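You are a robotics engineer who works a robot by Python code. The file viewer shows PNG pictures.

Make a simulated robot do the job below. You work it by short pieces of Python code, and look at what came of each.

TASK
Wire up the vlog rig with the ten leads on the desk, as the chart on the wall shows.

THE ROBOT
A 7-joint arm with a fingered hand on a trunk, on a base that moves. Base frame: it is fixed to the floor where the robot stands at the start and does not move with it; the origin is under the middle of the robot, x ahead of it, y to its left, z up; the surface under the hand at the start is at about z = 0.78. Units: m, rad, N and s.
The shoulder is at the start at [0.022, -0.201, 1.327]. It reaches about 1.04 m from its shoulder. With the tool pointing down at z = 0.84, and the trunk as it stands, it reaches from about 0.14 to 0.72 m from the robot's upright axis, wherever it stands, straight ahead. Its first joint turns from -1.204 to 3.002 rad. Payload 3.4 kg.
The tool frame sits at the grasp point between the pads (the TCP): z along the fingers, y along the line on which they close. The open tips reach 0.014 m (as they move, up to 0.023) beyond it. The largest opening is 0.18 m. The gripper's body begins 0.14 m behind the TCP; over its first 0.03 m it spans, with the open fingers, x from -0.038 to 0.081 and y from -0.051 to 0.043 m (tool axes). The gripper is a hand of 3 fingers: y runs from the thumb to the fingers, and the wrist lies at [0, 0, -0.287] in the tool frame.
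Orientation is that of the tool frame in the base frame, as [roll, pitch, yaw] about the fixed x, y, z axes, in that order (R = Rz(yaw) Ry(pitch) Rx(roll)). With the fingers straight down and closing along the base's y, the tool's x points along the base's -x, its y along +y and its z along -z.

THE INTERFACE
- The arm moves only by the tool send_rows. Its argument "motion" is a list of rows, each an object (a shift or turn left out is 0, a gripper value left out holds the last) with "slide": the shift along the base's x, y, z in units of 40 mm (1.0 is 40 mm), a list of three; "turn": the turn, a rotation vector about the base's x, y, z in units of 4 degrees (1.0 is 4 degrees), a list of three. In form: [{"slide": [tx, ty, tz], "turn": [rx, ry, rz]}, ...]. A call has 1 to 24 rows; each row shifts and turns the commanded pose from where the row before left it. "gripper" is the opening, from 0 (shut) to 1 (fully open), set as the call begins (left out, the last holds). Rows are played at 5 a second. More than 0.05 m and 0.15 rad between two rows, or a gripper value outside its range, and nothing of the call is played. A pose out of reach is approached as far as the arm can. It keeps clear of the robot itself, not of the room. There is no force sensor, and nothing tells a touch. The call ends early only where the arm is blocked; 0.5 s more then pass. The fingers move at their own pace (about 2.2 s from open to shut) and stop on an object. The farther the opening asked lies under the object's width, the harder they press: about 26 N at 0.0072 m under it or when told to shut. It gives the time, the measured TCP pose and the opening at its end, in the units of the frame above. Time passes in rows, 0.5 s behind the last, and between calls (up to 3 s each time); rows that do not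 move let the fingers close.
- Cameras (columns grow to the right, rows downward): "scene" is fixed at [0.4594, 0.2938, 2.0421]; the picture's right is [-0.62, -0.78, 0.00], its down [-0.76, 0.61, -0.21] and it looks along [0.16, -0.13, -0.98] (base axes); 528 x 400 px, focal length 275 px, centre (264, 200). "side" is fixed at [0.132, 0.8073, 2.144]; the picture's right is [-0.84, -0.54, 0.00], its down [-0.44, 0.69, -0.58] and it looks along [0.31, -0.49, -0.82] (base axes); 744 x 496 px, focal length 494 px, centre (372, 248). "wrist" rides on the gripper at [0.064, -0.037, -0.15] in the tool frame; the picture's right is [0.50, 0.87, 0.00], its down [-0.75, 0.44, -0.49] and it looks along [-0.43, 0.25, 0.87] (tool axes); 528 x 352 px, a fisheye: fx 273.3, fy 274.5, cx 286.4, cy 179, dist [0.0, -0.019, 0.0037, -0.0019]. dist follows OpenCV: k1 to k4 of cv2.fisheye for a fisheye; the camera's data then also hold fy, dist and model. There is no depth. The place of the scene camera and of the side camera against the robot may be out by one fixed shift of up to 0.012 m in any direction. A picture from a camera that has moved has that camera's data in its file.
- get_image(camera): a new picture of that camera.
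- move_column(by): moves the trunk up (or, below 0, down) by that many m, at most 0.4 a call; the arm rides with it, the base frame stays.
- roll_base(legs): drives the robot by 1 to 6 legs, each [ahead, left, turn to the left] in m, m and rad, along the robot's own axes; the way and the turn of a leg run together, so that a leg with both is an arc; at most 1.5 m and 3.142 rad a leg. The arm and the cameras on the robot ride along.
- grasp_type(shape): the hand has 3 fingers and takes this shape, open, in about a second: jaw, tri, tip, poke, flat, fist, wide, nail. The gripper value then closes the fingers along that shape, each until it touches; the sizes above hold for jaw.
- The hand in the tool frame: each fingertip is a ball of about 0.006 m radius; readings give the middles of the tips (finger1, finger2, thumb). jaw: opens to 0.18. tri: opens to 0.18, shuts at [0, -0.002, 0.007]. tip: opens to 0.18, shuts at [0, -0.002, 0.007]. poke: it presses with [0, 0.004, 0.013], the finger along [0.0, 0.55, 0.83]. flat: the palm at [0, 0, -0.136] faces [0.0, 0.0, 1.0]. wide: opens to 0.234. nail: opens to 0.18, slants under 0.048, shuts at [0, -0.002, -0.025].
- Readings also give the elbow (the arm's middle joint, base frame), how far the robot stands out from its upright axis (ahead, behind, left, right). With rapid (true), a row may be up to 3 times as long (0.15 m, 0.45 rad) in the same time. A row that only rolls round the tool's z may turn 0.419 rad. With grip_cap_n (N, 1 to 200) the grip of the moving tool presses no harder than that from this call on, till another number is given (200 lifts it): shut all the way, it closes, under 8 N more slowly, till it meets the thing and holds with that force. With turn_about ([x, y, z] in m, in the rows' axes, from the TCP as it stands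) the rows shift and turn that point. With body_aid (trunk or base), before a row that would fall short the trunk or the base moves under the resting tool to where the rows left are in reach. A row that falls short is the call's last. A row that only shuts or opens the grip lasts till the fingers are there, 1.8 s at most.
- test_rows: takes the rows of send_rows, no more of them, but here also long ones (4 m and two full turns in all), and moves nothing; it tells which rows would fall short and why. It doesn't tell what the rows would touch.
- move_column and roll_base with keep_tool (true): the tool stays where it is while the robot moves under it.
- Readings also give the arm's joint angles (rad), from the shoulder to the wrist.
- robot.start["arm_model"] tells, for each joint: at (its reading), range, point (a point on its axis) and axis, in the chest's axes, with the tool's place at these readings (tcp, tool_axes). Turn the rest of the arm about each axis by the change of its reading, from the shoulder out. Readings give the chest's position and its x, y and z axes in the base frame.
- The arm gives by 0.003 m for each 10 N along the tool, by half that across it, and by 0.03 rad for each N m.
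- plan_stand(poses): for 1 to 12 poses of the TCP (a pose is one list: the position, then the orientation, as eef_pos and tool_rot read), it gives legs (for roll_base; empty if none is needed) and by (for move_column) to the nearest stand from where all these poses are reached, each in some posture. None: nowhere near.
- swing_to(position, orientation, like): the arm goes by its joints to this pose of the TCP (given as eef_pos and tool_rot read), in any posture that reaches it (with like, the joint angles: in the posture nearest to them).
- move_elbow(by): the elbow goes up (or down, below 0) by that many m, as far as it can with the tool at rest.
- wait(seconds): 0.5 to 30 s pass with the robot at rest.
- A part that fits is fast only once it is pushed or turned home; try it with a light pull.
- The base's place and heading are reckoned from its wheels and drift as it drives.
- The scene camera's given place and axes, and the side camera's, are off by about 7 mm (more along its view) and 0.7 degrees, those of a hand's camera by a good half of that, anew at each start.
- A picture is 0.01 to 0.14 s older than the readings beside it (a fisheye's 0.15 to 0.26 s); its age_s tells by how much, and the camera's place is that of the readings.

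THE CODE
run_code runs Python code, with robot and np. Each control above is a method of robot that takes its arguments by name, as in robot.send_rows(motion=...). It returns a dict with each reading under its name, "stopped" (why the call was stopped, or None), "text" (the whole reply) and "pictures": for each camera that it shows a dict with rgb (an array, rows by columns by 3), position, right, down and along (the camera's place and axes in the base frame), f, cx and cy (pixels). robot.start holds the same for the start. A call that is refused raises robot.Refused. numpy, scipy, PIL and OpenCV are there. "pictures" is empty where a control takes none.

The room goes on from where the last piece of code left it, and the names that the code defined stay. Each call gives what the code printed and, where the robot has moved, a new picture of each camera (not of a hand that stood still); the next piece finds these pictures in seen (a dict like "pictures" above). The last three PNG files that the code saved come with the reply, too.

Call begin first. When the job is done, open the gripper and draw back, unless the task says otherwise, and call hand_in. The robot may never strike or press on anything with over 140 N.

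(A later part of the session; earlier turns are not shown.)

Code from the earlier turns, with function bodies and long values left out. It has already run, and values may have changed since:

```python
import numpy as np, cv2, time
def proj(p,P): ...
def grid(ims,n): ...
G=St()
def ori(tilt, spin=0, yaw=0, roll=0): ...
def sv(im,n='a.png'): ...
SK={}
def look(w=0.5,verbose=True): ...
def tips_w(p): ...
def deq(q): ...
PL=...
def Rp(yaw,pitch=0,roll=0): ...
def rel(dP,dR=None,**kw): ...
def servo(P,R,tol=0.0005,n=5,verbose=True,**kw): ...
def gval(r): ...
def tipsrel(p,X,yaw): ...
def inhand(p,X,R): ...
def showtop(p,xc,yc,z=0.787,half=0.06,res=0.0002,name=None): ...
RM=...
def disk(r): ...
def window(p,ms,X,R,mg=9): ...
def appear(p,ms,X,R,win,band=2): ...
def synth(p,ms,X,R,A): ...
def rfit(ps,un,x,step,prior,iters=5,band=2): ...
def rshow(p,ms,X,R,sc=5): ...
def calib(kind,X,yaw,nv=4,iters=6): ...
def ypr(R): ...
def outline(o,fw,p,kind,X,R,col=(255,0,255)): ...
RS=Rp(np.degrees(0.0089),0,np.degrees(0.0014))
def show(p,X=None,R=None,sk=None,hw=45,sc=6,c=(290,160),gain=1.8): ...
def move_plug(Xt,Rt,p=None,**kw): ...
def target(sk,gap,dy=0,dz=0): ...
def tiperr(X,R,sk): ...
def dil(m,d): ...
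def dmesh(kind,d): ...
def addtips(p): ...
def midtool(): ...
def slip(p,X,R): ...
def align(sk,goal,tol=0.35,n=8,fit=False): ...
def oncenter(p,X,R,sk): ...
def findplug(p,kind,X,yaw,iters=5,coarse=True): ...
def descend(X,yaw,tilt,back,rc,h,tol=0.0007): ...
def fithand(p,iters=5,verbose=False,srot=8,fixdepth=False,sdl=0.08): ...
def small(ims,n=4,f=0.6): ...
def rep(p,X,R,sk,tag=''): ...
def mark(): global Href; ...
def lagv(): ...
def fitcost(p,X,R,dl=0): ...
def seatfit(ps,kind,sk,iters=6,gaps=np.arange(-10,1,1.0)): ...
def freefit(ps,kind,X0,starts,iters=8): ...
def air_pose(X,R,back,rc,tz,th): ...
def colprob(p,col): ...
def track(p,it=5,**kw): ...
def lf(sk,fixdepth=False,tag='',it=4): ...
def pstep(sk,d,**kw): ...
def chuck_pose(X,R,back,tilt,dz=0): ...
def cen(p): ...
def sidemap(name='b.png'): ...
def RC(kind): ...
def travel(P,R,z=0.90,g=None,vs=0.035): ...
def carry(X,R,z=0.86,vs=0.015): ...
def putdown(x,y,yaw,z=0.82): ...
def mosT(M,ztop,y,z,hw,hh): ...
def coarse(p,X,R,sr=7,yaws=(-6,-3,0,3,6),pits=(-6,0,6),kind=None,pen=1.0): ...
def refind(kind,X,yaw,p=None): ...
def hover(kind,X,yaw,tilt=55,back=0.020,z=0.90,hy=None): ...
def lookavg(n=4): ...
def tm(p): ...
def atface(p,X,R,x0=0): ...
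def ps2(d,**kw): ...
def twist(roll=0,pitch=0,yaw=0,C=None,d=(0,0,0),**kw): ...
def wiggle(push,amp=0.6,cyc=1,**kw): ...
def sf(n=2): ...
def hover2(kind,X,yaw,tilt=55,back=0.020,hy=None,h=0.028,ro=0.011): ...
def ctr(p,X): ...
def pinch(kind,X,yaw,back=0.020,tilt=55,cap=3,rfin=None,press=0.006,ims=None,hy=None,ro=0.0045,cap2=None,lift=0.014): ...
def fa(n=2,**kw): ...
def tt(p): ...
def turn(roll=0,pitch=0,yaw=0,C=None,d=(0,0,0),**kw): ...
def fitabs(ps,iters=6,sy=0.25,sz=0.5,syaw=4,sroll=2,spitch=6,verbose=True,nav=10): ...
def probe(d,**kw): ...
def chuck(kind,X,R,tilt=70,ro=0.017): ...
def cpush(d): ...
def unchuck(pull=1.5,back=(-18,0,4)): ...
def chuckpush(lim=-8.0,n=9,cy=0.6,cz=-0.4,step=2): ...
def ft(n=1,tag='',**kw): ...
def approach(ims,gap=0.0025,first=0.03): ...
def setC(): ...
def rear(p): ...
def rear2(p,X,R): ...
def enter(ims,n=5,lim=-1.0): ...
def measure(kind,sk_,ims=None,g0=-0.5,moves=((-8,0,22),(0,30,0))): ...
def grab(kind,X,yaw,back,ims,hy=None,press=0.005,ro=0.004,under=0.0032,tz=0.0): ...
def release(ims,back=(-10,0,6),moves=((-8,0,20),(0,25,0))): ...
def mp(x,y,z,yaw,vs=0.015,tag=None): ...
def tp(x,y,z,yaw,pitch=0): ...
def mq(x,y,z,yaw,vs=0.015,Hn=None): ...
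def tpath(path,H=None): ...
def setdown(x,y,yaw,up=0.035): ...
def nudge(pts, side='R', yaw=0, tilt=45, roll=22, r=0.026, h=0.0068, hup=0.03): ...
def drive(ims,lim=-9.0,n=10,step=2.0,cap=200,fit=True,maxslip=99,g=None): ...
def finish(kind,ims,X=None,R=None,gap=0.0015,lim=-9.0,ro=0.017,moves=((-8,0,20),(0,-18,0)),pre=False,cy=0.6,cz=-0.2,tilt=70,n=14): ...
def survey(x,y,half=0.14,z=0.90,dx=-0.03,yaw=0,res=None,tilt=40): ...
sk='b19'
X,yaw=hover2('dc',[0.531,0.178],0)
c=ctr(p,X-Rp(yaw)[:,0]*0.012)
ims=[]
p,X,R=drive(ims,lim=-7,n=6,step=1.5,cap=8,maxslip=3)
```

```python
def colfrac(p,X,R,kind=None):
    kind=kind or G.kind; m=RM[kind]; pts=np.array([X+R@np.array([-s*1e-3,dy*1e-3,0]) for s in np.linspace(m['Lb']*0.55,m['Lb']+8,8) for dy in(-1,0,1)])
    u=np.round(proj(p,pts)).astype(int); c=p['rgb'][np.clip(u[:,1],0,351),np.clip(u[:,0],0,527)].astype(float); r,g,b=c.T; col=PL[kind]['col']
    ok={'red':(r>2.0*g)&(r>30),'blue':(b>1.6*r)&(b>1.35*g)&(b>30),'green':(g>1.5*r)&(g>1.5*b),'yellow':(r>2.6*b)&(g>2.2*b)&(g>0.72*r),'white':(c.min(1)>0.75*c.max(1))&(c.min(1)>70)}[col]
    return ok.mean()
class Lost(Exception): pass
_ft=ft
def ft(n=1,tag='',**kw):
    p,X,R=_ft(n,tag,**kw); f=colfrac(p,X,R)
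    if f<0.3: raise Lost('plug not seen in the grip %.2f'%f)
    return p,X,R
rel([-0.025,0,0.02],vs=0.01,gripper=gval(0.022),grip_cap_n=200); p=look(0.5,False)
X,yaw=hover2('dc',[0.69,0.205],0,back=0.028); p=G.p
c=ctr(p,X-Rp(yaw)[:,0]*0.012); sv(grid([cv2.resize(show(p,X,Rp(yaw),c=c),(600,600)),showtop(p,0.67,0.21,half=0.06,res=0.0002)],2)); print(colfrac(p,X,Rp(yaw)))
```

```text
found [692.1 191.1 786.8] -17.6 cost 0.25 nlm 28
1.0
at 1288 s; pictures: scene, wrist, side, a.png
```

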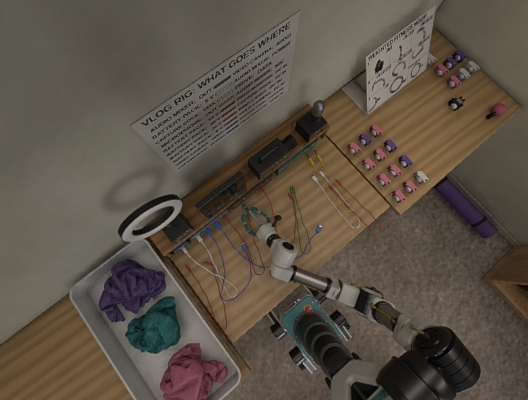

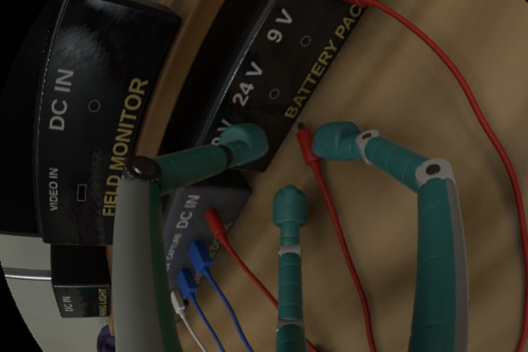

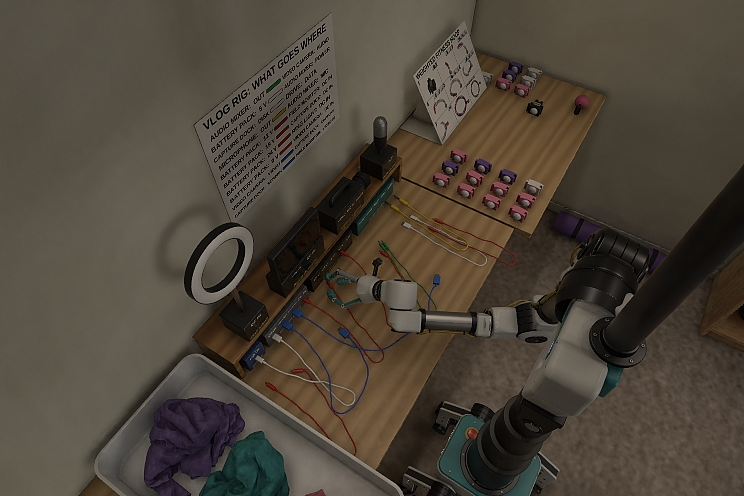

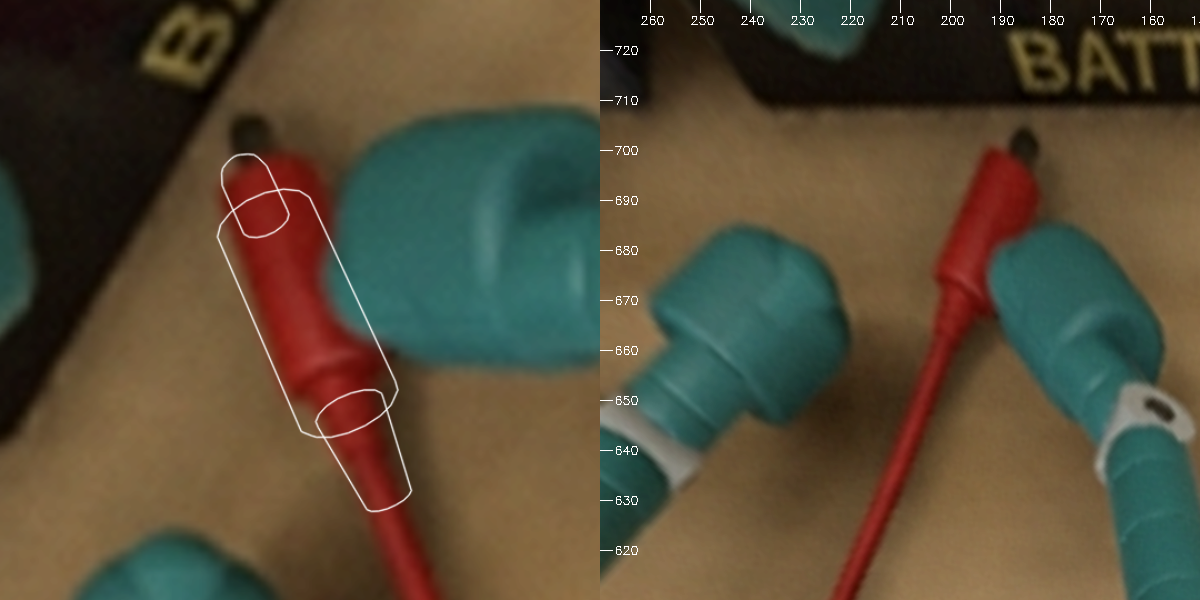

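```python
def letgo(up=0.018):
    rel([0,0,0],gripper=gval(RC(G.kind)+0.004),hold=2,grip_cap_n=3); rel([-0.002,0,up],vs=0.008,grip_cap_n=200); return look(0.5,False)
def grab_round(kind,X,yaw,back,ims,hy=None,ro=0.004,press=0.0055,tries=3,zmax=1.3):
    for k in range(tries):
        Xf,Rf=pinch(kind,X,yaw,back=back,cap=3,ims=ims if k==0 else None,press=press,lift=0,ro=ro,hy=hy); tr=G.tr
        good=abs(tr[0,2]-tr[1,2])<1.5 and tr[:2,2].mean()<zmax and tr[2,2]>12
        if good:
            rel([0,0,0.008],vs=0.004); G.tz=0.3; G.ty=0.7; p=look(0.5,False); Xh,Rh=track(p,5); rep(p,Xh,Rh,sk,'lifted'); t=np.array(tipsrel(p,Xh,ypr(Rh)[0])); print(t.tolist(),'col',colfrac(p,Xh,Rh))
            ims.append(show(p,Xh,Rh))
            if abs(t[0,2]-t[1,2])<2.0 and t[:2,2].mean()<1.5 and colfrac(p,Xh,Rh)>0.5: return p,Xh,Rh
            rel([0,0,-0.006],vs=0.004)
        print('poor grip, again'); letgo(); X,yaw=refind(kind,Xf,ypr(Rf)[0])
    raise Lost('no good grip')
X,yaw=hover2('dc',[0.696,0.188],-22,back=0.023,ro=0.008); p=G.p; ims=[show(p,X,Rp(yaw))]
p,X,R=grab_round('dc',X,yaw,0.0205,ims); small(ims,6,0.7)
```

```text
found [694.5 187.6 786.8] -22.6 cost 0.10 nlm 20
down [[-21.1, -12.9, 2.4], [-21.6, 15.4, 2.0], [-7.4, 0.9, 22.1]]
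shut 0.012 [[-21.3, -9.4, 0.6], [-19.8, 11.0, 0.6], [-13.2, 0.5, 12.8]] [ 0.8  -0.25 -0.  ] 0.4 lag [ 0.  -0.7  1.1]
lifted tip [ -8.05 -33.01 -20.6 ] ypr [-23.4  -0.4  -0.1] mid [-20.8   0.8   0.7] dl -0.02 cost 0.19 nlm 20 t 1299
[[-21.5, -9.4, 0.8], [-20.1, 11.0, 0.8], [-13.4, 0.4, 12.9]] col 1.0
at 1299 s; pictures: scene, wrist, side
```

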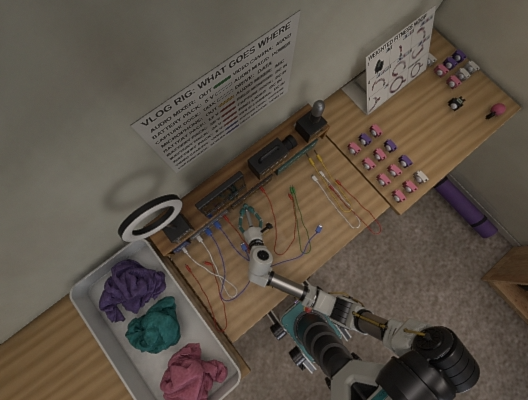

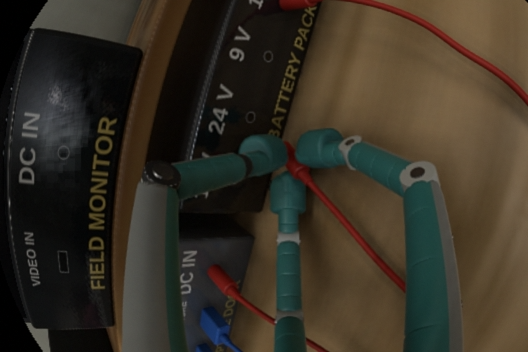

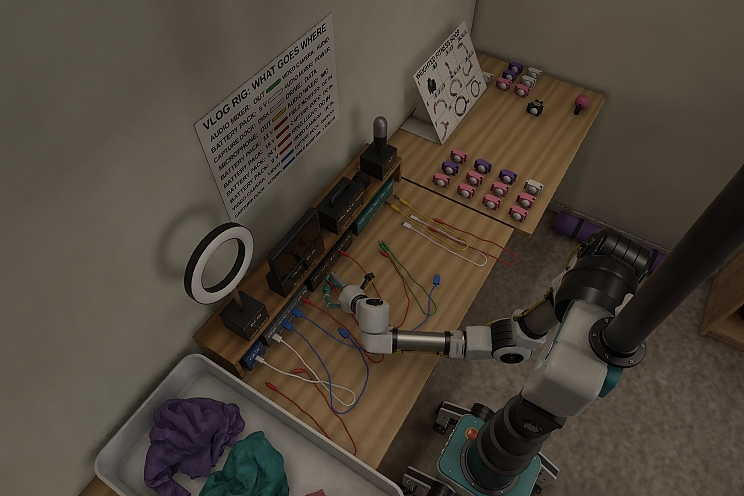

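```python
ims=[]
rel([-0.008,0,0.012],vs=0.008); p,X,R=ft(1,'up')
p,X,R=approach(ims,first=0.018); print(tt(p),G.r['width']); p,X,R=enter(ims); print(tt(p),G.r['width'])
small(ims,4,0.8)
```

```text
up tip [-16.45 -32.15  -7.42] ypr [-23.4   0.   -0.1] mid [-20.7   0.8   0.6] oc [-22.8 -32.5  -1.9   8.4] lag [-0.4 -1.3  1.4] c 0.21 n 24 t 1300
far tip [-18.07  -0.73  -0.91] ypr [-0.9  1.5 -0.1] mid [-20.8   0.8   0.5] oc [-18.5  -0.9  -0.5   0.7] lag [-4.4 19.1  5.7] c 0.17 n 26 t 1303
8 tip [-7.84 -0.76  0.94] ypr [-1.   0.4 -0.1] mid [-20.7   0.8   0.5] oc [-6.8 -0.2 -0.1 -1.6] lag [10.5 -0.1  2.4] c 0.17 n 27 t 1305
3 tip [-2.94  0.54 -0.79] ypr [ 0.1 -0.5 -0.1] mid [-20.6   0.8   0.6] oc [-3.7  0.1  0.1  1.2] lag [10.7  0.5  2. ] c 0.16 n 27 t 1306
al tip [-2.84  0.2   0.09] ypr [ 0.1 -0.1 -0.1] mid [-20.6   0.8   0.5] oc [-2.8  0.2  0.1  0. ] lag [10.8  0.6  2.1] c 0.17 n 26 t 1308
[[9.6, 5.7, 6.0], [-10.8, 4.8, 7.2], [-0.2, -8.9, 5.7]] 0.012
in tip [-0.72  0.4   0.6 ] ypr [ 0.4  0.1 -0.1] mid [-20.6   0.8   0.5] oc [-0.4  0.6  0.3 -0.5] lag [-0.4  0.2  0.4] c 0.18 n 26 t 1309
      rear [-30.7   0.2   0.5] [-30.4   0.3   0.2]
in tip [ 0.1  -0.22  0.65] ypr [ 1.2  1.4 -0.1] mid [-20.6   0.8   0.5] oc [ 0.7  0.1  0.1 -0.9] lag [-0.8 -0.8  0.1] c 0.19 n 26 t 1310
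      rear [-29.9  -0.9  -0.1] [-29.3  -0.6  -0.7]
in tip [ 0.45 -0.19  1.09] ypr [ 0.1  1.6 -0.1] mid [-20.3   0.8   0.6] oc [ 1.3  0.3  0.2 -1.4] lag [-1.3 -0.7  0.4] c 0.15 n 26 t 1311
      rear [-29.3  -0.2   0.3] [-28.7   0.2  -0.7]
[[9.6, 5.7, 6.0], [-10.8, 4.8, 7.2], [-0.2, -8.9, 5.7]] 0.012
at 1311 s; pictures: scene, wrist, side, a.png
```

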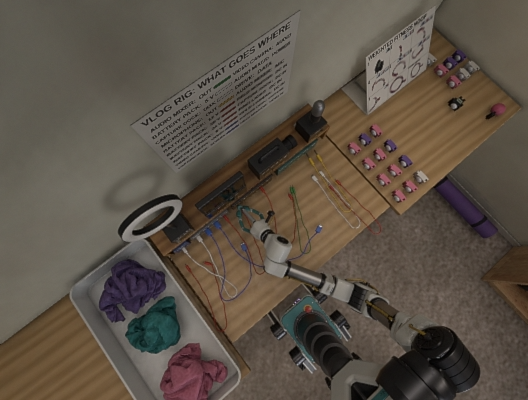

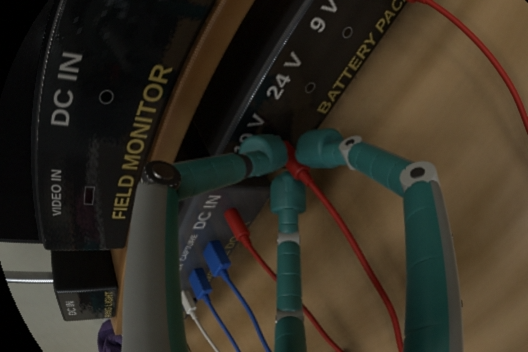

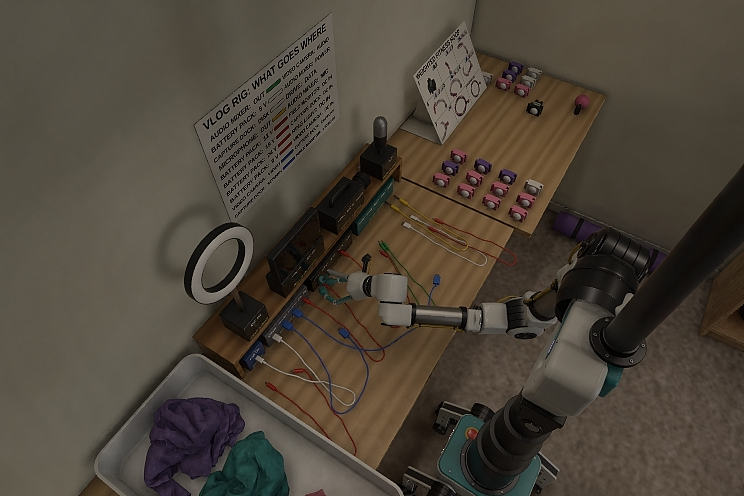

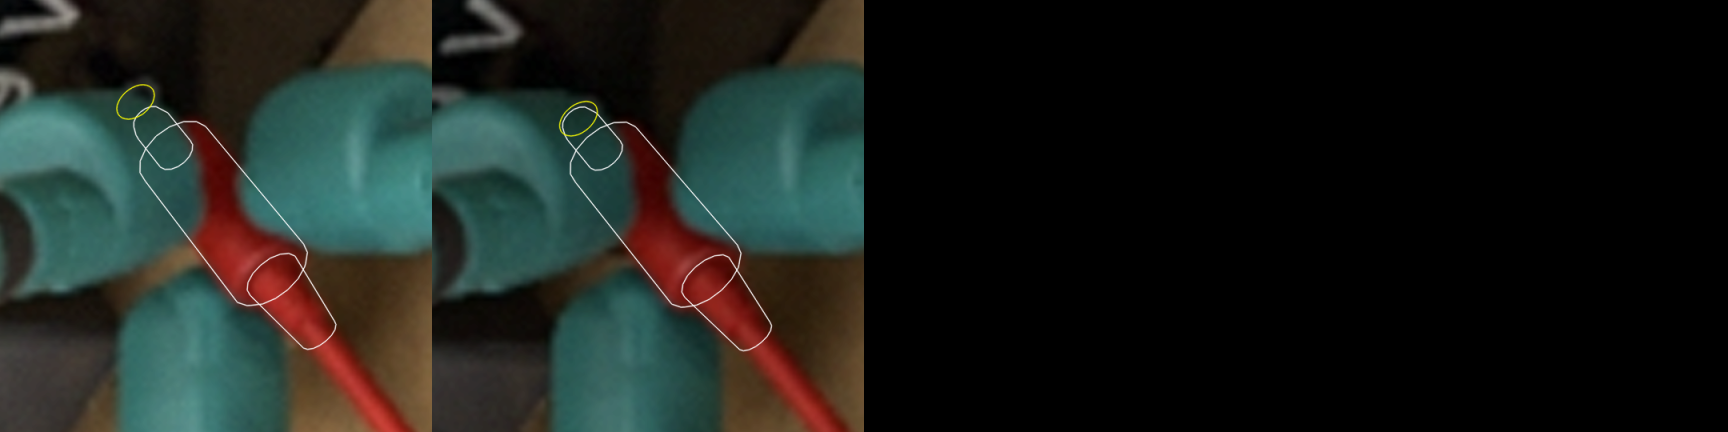

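```python
ims=[]
p,X,R=drive(ims,lim=-7,n=4,step=1.2,cap=3,maxslip=1.3); print(tt(p))
p,X,R=drive(ims,lim=-7,n=3,step=1.2,cap=6,maxslip=3); print(tt(p))
ims.append(show(p)); small(ims,4,0.8)
```

```text
dr rear [-28.2   0.4  -0.3] lag [-1.2 -0.2  0.1] thumb -20.3 gap -8.0 slip 0.4 oc [ 2.   0.3 -0.9] ypr [-0.9  2.4 -0.1] c 0.18 fz [0.3 0.3] w 0.012
dr rear [-27.    0.3  -1.3] lag [-1.3  0.2 -1.2] thumb -19.2 gap -8.2 slip 1.8 oc [ 1.6 -0.  -0.7] ypr [-1.   4.1 -0.1] c 0.20 fz [-0.8 -0.8] w 0.012
[[9.6, 5.7, 6.0], [-10.8, 4.8, 7.2], [-0.2, -8.9, 5.7]]
dr rear [-25.1  -0.4   0.7] lag [-0.4 -0.2 -0.2] thumb -14.4 gap -8.5 slip 4.1 oc [ 3.6  0.8 -4.5] ypr [-0.4 10.2 -0.1] c 0.19 fz [-0.2 -0.9] w 0.0106
[[11.2, 6.1, 7.9], [-12.1, 6.9, 8.0], [0.0, -11.3, 7.4]]
at 1315 s; pictures: scene, wrist, side, a.png
```

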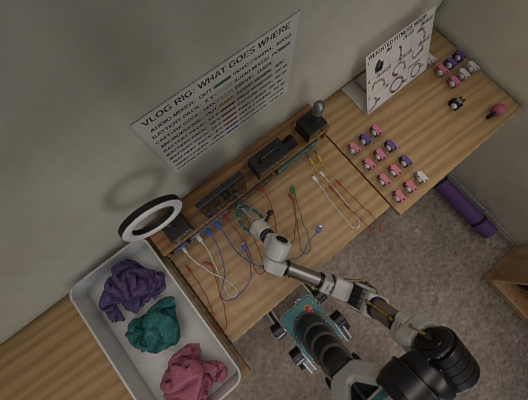

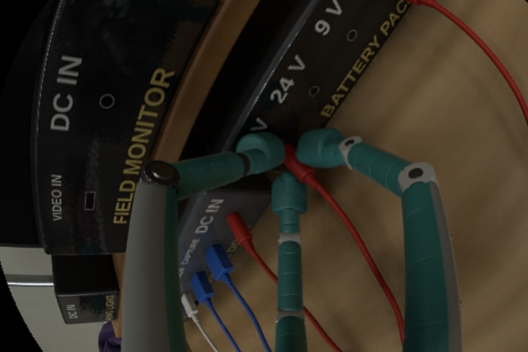

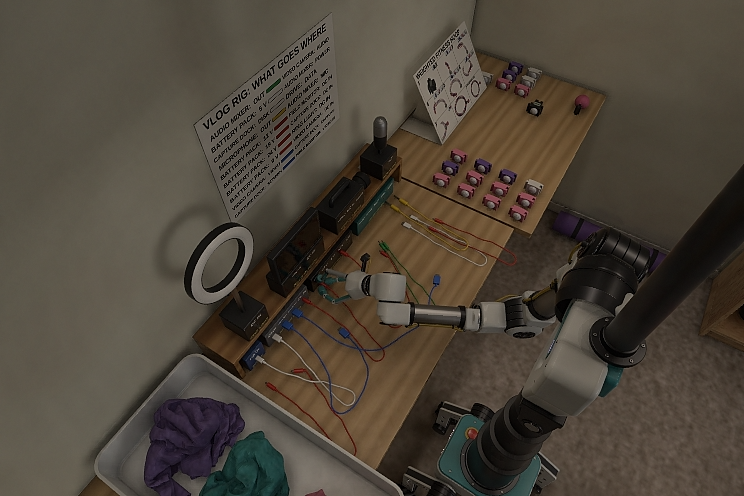

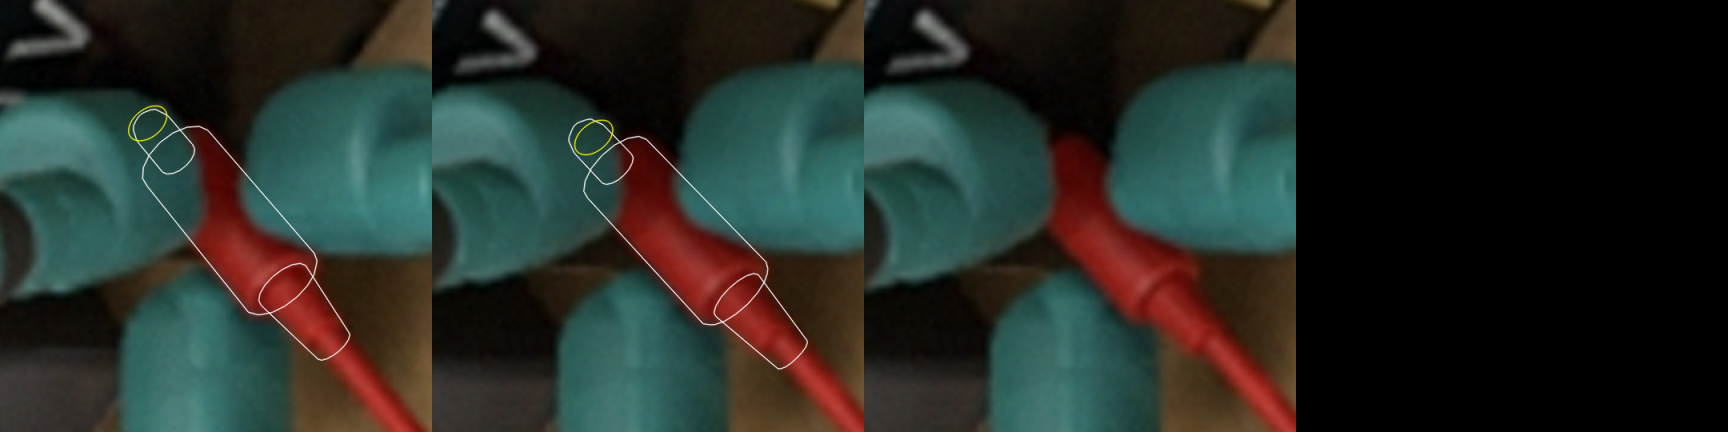

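```python
def tipfit(ps,g0,iters=6):
    # plug with its tip held on the socket axis at the mouth
    kind=G.kind; rnd=RM[kind]['rnd']; best=None
    def un(x):
        R=RS@Rp(x[3],x[4],x[6]); return dmesh(kind,x[5]),SK[sk]+RS@np.array([0.0008,x[1]*1e-3,x[2]*1e-3])+R[:,0]*(x[0]-0.8)*1e-3,R
    for g,pt in((g0,0),(g0,4),(g0+1.5,0),(g0-1.5,0)):
        x0=np.array([g,0,0,0,pt,0.1,0]); xp=np.array([g,0,0,0,0,0.1,0])
        x,sd,c,As=rfit(ps,un,x0,np.array([.25,.25,.25,1,1,.2,1.5]),lambda x:(x-xp)/np.array([4,.12,.12,5,5,.1,0.01 if rnd else 3]),iters)
        if best is None or c<best[0]: best=(c,x)
    c,x=best; _,X,R=un(x); G.H=inhand(ps[-1],X,R); print('tipfit gap %.1f'%x[0],np.round(x[1:3],1),'ypr',np.round(x[[3,4,6]],1),'c %.2f'%c); G.gap=x[0]; return X,R
ps=[look(0.5,False) for _ in range(2)]; X,R=tipfit(ps,-8); ims=[show(ps[-1],X,R,sk)]; G.ft=[[],[],[]]; addtips(ps[0]); addtips(ps[1]); setC(); print(G.back,rear(G.p))
p,X,R=drive(ims,lim=-7,n=6,step=1.3,cap=8,maxslip=2.5); print(tt(p))
ims.append(show(p)); small(ims,4,0.8)
```

```text
tipfit gap -8.3 [0.1 0. ] ypr [ 1.7  3.7 -0. ] c 0.22
0.0160896590032299 [-24.28    -0.6626  -1.5965]
dr rear [-23.7  -0.2   0.2] lag [-0.5 -0.1  0.1] thumb -13.6 gap -11.3 slip 3.7 oc [-0.8  0.6 -2.1] ypr [ 1.4 10.1 -0.1] c 0.17 fz [1.7 1.7] w 0.0108
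[[9.1, 5.8, 7.6], [-10.1, 6.5, 6.7], [0.0, -11.3, 7.4]]
at 1317 s; pictures: scene, wrist, side, a.png
```

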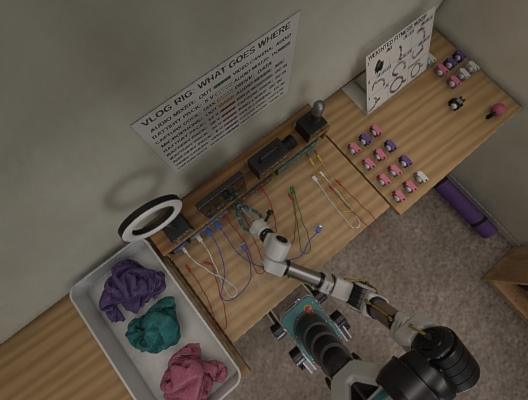

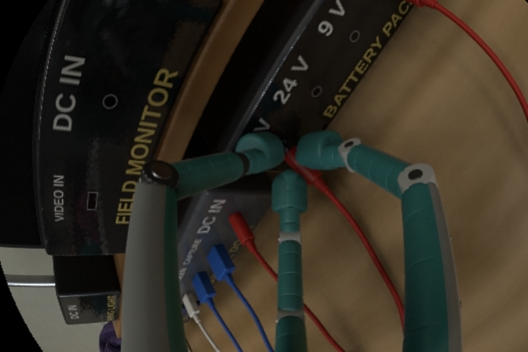

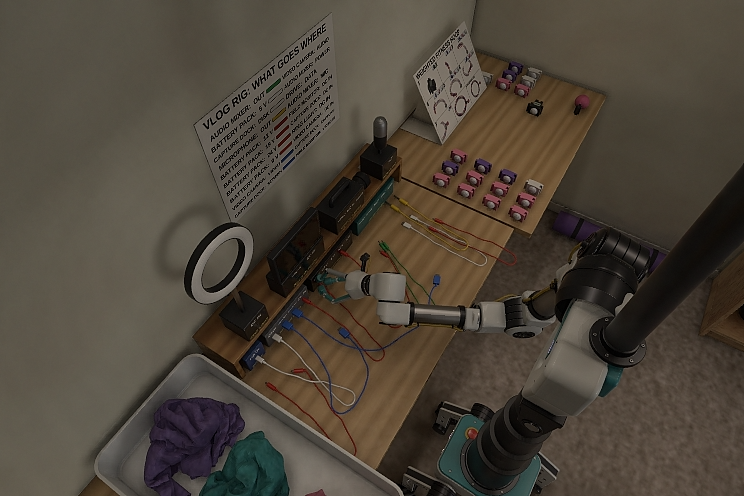

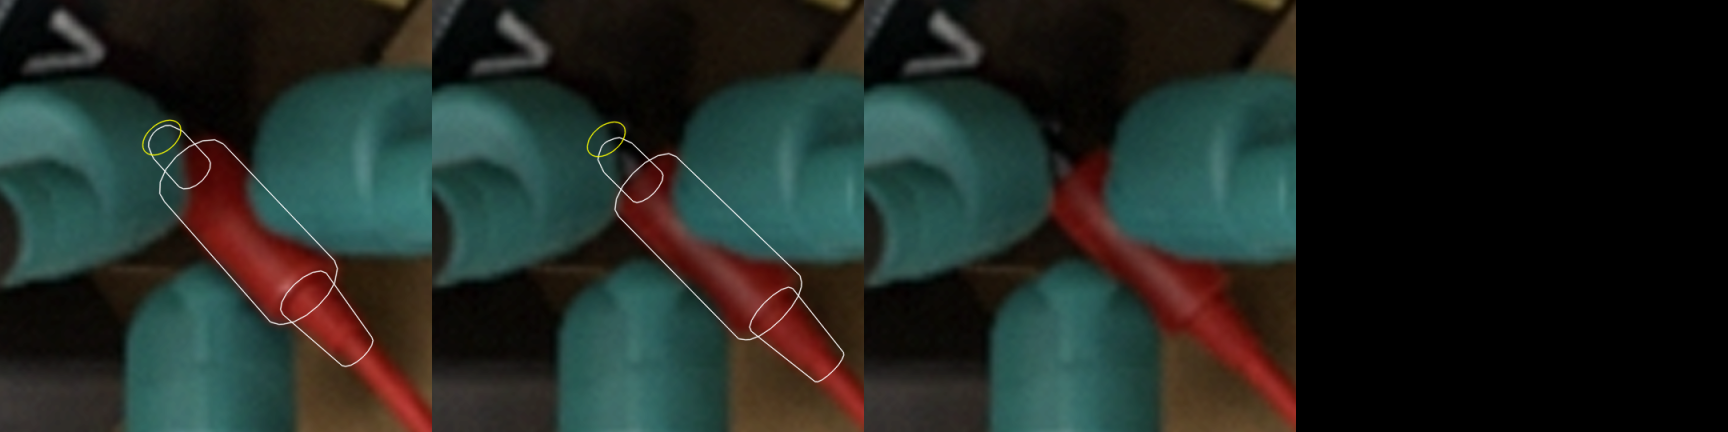

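```python
rel([-0.008,0,-0.004],vs=0.008,grip_cap_n=3); rel([-0.012,0,-0.0195],vs=0.01); p=look(0.5,False); ims=[show(p)]; print(tips_w(p)*1e3,G.r['width'])
p=letgo(0.02); ims.append(show(p,c=(300,170)))
sv(grid([cv2.resize(ims[0],(600,600)),showtop(p,0.67,0.21,half=0.06,res=0.0002)],2))
```

```text
[[667.4053 207.4406 793.1308]
 [666.5564 226.8186 794.8107]
 [677.1393 216.9389 806.9254]] 0.0108
at 1322 s; pictures: scene, wrist, side, a.png
```

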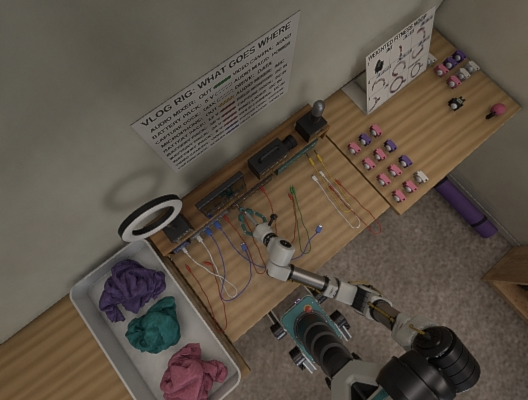

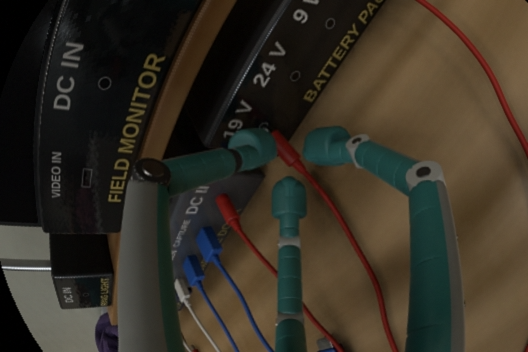

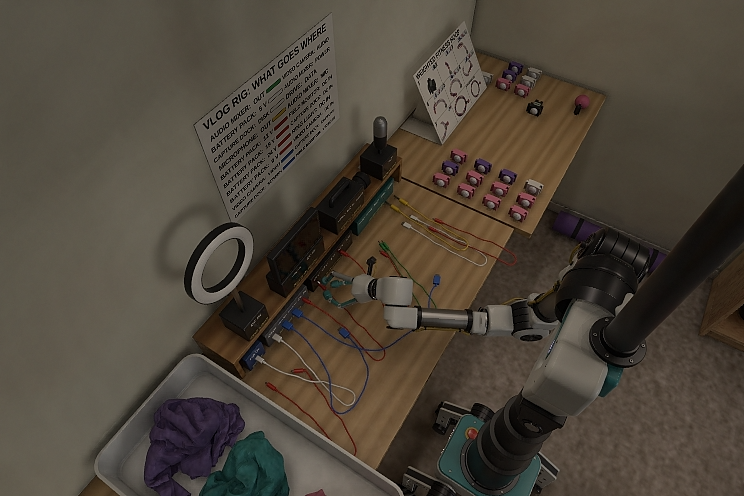

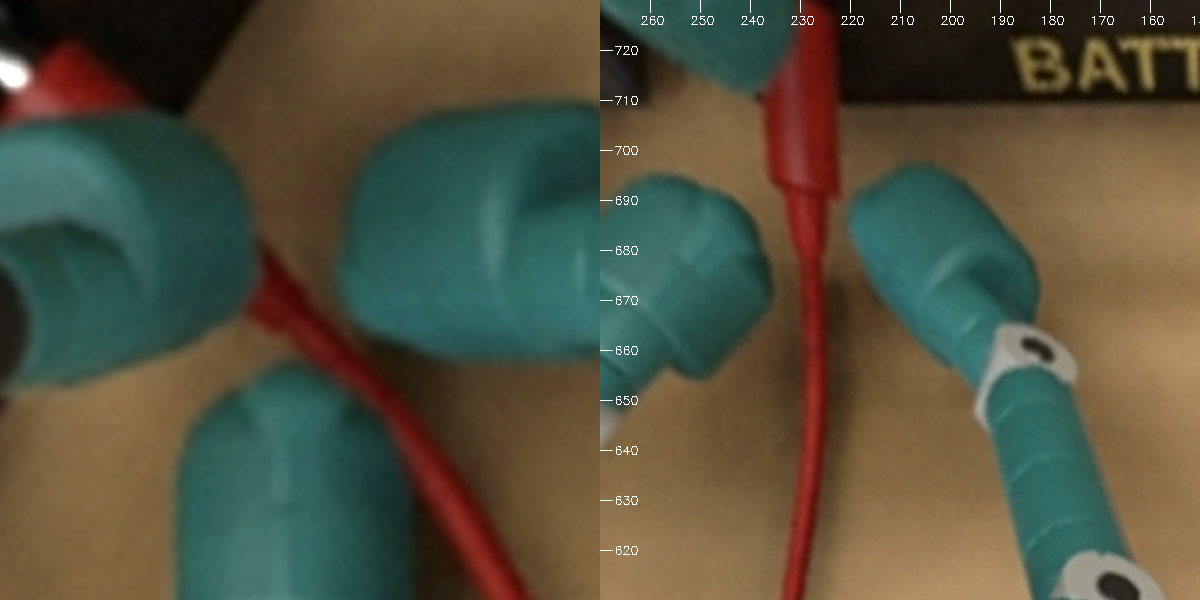

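```python
ps=[look(0.5,False)]; rel([-0.006,0.008,0.004],vs=0.008,gripper=gval(0.02)); ps.append(look(0.5,False)); rel([0,0.014,0.006],vs=0.008); ps.append(look(0.5,False))
small([show(q,None,None,sk,c=(280,150)) for q in ps],3,0.9)
```

```text
at 1326 s; pictures: scene, wrist, side, a.png
```

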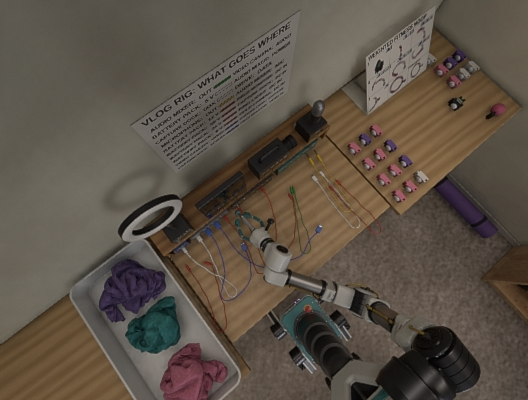

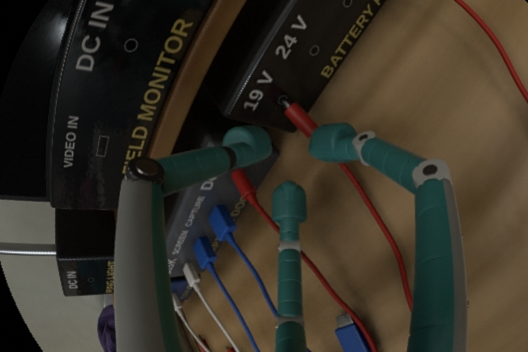

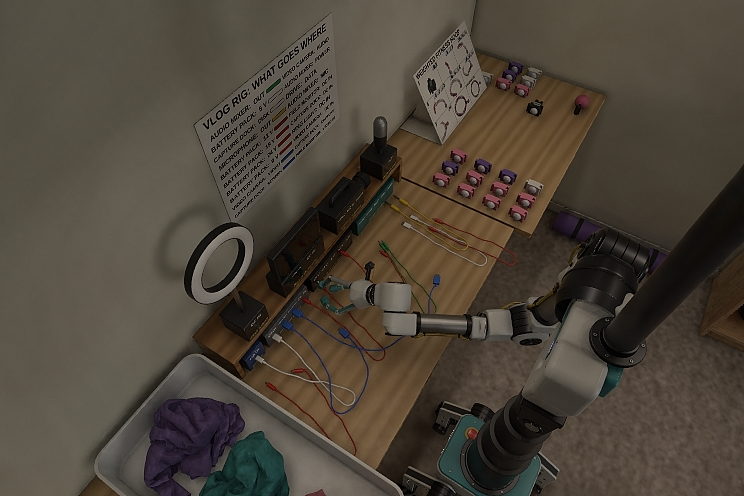

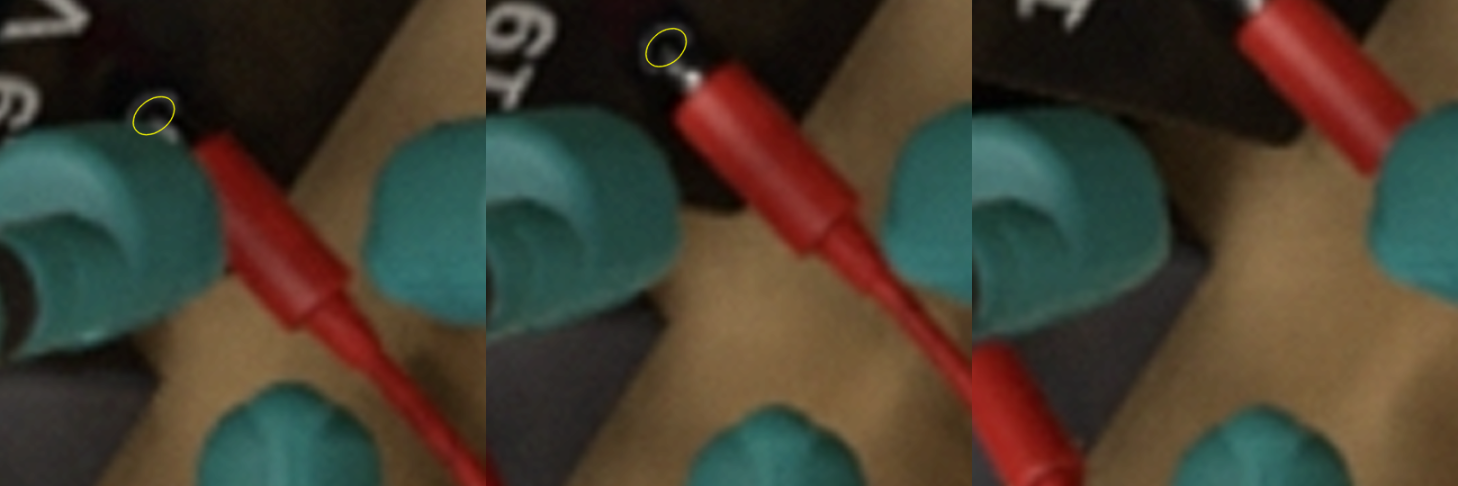

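```python
x,(m_,X,R)=freefit(ps,'dc',SK[sk],[[dx,0,dz,yw,pt,0.1,0] for dx in(-1,0.5) for dz in(-1,0) for yw in(-4,0) for pt in(16,20,24,28)])
ims=[show(ps[1],X,R,sk,c=(280,150))]
rc=RC('dc'); M=X-R[:,0]*0.0215+RS[:,1]*0.0006+np.array([0,0,-0.0003]); Rt=ori(57,90,ypr(R)[0]); P=M-Rt@np.array([0,rc/2,0.007]); p=G.p
rel(P+[-0.003,0,0.016]-p['Pt'],Rt@p['Rt'].T,vs=0.008,gripper=gval(rc+0.0045),grip_cap_n=200); p=look(0.5,False)
rel(P-p['Pt'],vs=0.005); p=servo(P,Rt,0.0006,4)
x,(m_,X,R)=freefit([p]+ps[1:],'dc',SK[sk],[x]); ims.append(show(p,X,R,sk)); print(np.round((tips_w(p)-X)@R*1e3,1))
small(ims,3,0.8)
```

```text
tip [-0.24  0.27 -0.22] ypr [-7.5 20.2  0. ] dl 0.06 cost 0.17
servo k 4 err [-0.27  0.33 -0.08] [-0.07  0.24 -0.11] nlm 27 [0.04 0.02 0.03]
tip [-0.01  0.42 -0.53] ypr [-7.6 20.5  0. ] dl 0.13 cost 0.18
[[-23.2 -14.6  -1.3]
 [-24.2  14.3  -1.4]
 [ -4.5   0.6  13.9]]
at 1333 s; pictures: scene, wrist, side, a.png
```

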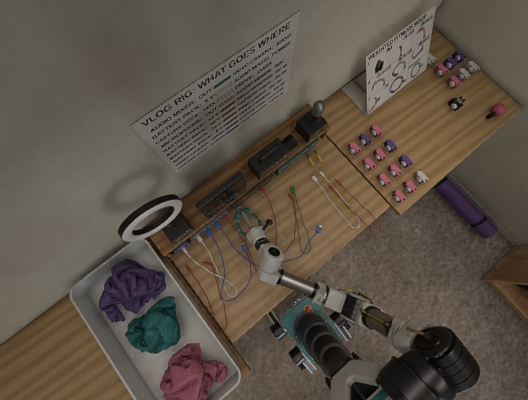

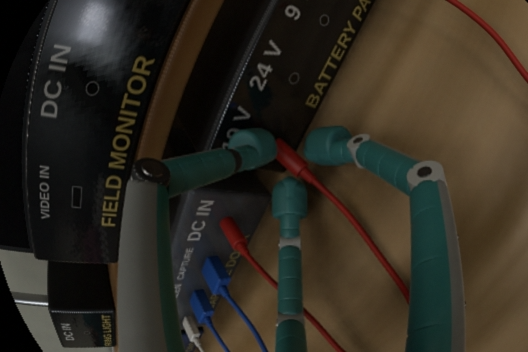

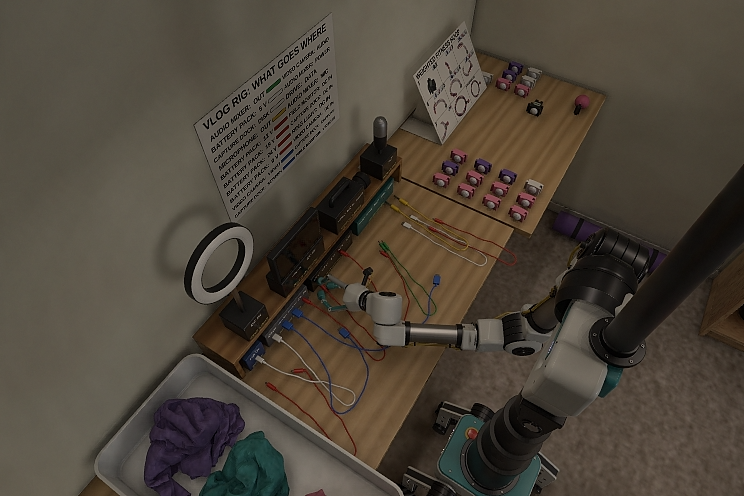

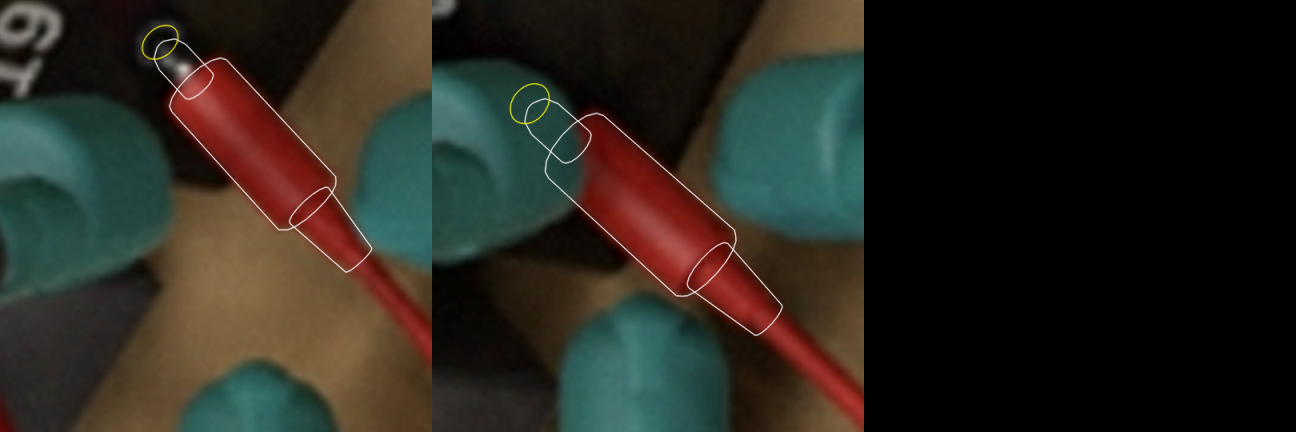

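```python
M=X-R[:,0]*0.0215+RS[:,1]*0.0005+np.array([0,0,-0.0005]); Rt=ori(71,90,ypr(R)[0]); P=M-Rt@np.array([0,rc/2,0.007]); p=G.p
rel(P-p['Pt'],Rt@p['Rt'].T,vs=0.004,vr=0.05); p=servo(P,Rt,0.0006,3); print(np.round((tips_w(p)-X)@R*1e3,1))
rel([0,0,0],gripper=gval(rc+0.001),grip_cap_n=3,hold=2); rel([0,0,0],gripper=gval(rc-0.0009),hold=6); p=look(0.5,False)
x,(m_,X,R)=freefit([p],'dc',SK[sk],[x]); ims=[show(p,X,R,sk)]; print(np.round((tips_w(p)-X)@R*1e3,1),G.r['width'])
G.H=inhand(p,X,R); G.ft=[[],[],[]]; addtips(p); setC(); G.tz=0.0
small(ims,3,0.8)
```

```text
servo k 3 err [ 0.57 -0.11  0.37] [-0.25  0.07  0.14] nlm 27 [0.05 0.02 0.04]
[[-22.9 -15.   -2.6]
 [-22.6  14.2  -2.4]
 [ -7.3   0.3  17.1]]
tip [-0.35 -0.08  0.71] ypr [-9.  21.5  0. ] dl 0.1 cost 0.19
[[-21.1 -10.4  -0.6]
 [-21.8  10.9   0. ]
 [-12.1   0.4  12.6]] 0.016
at 1347 s; pictures: scene, wrist, side, a.png
```

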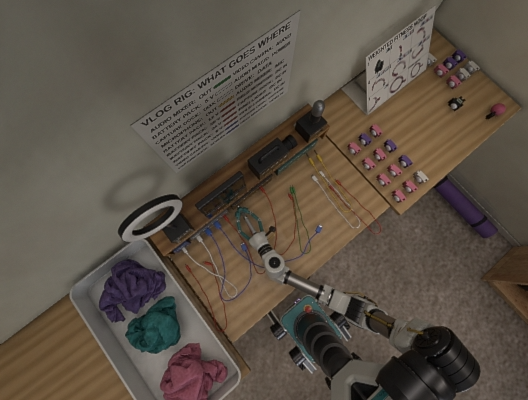

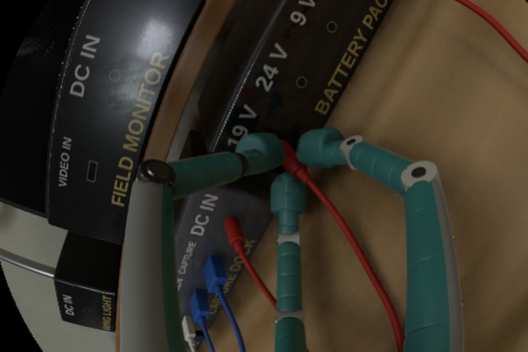

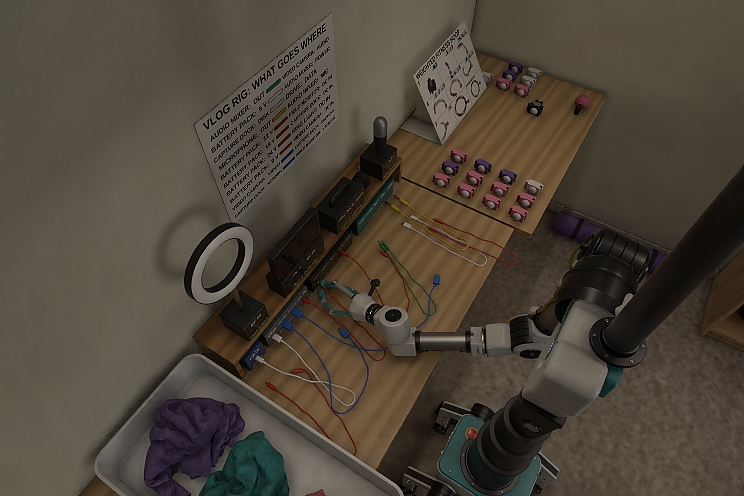

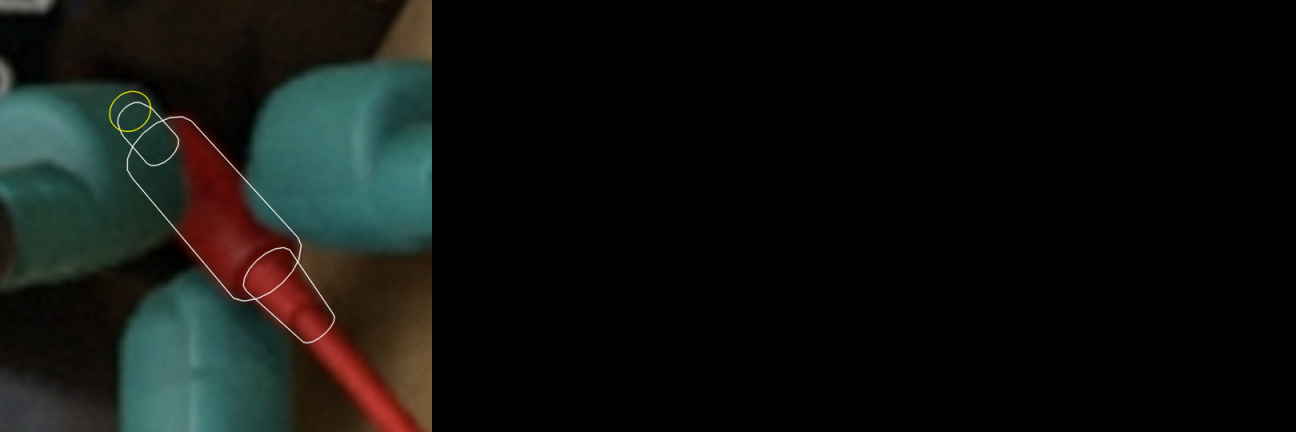

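```python
ims=[]
rel(RS@np.array([-4,0,0])*1e-3,vs=0.004); p=look(0.5,False)
move_plug(*target(sk,0.007),vs=0.004,vr=0.04); p,X,R=ft(2,'lev'); print(tt(p),G.r['width'])
p,X,R=approach(ims,first=0); p,X,R=enter(ims,n=3); print(tt(p),G.r['width'])
small(ims,3,0.8)
```

```text
lev tip [-7.58  0.66  0.95] ypr [ 1.3 -0.9 -0.1] mid [-21.9   0.5  -0.4] oc [-7.1  0.9  0.5 -0.7] lag [-1.6 -0.1  1.2] c 0.16 n 27 t 1354
[[10.8, 5.4, 6.8], [-10.5, 5.3, 6.3], [-0.0, -10.5, 5.3]] 0.016
8 tip [-8.2   0.55 -0.64] ypr [ 0.5 -0.3 -0.1] mid [-22.    0.4  -0.5] oc [-8.9  0.2  0.1  1.1] lag [-0.8  0.2 -2. ] c 0.18 n 28 t 1356
3 tip [-2.61 -0.33 -0.99] ypr [-0.7 -1.5 -0.1] mid [-21.9   0.5  -0.4] oc [-3.2 -0.7 -0.3  1. ] lag [-0.3  0.3 -2.1] c 0.21 n 28 t 1358
al tip [-2.72 -0.56 -0.34] ypr [-0.6 -1.7 -0.1] mid [-21.7   0.5  -0.5] oc [-2.8 -0.6 -0.3  0.1] lag [-0.2 -0.2 -2.1] c 0.21 n 27 t 1360
al tip [-2.11  0.32  1.56] ypr [-0.8  2.1 -0.1] mid [-22.    0.4  -0.5] oc [-1.   0.9  0.5 -1.6] lag [-0.1  0.5 -1.7] c 0.20 n 26 t 1363
al tip [-2.23  0.5  -1.56] ypr [ 0.6 -1.9 -0.1] mid [-21.7   0.5  -0.5] oc [-3.5 -0.2 -0.1  2.1] lag [ 0.4  0.6 -2.2] c 0.20 n 27 t 1366
al tip [-2.53 -0.44 -0.72] ypr [-0.1  0.4 -0.1] mid [-21.8   0.5  -0.5] oc [-2.9 -0.6 -0.3  0.6] lag [ 0.4  0.3 -3. ] c 0.18 n 27 t 1368
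in tip [-0.74 -1.06  1.08] ypr [-1.   2.4 -0.1] mid [-22.1   0.5  -0.4] oc [ 0.5 -0.4 -0.2 -1.9] lag [-0.7 -0.4  0.3] c 0.16 n 26 t 1370
      rear [-32.1  -0.5  -0.2] [-30.6   0.1  -1.5]
in tip [ 0.55  0.02 -0.05] ypr [-0.2 -0.8 -0.1] mid [-21.4   0.5  -0.4] oc [ 0.5 -0.  -0.   0.1] lag [-0.  -0.1  0.7] c 0.18 n 28 t 1372
      rear [-30.3   0.2   0.4] [-30.6   0.1   0.4]
in tip [0.77 0.03 0.44] ypr [ 0.1 -0.5 -0.1] mid [-21.    0.5  -0.4] oc [ 1.1  0.2  0.1 -0.5] lag [-0.4 -0.2  1.5] c 0.17 n 27 t 1374
      rear [-29.4  -0.1   1. ] [-30.1   0.2   0.4]
[[10.8, 5.4, 6.8], [-11.1, 6.2, 6.1], [-0.0, -10.5, 5.3]] 0.016
at 1374 s; pictures: scene, wrist, side, a.png
```

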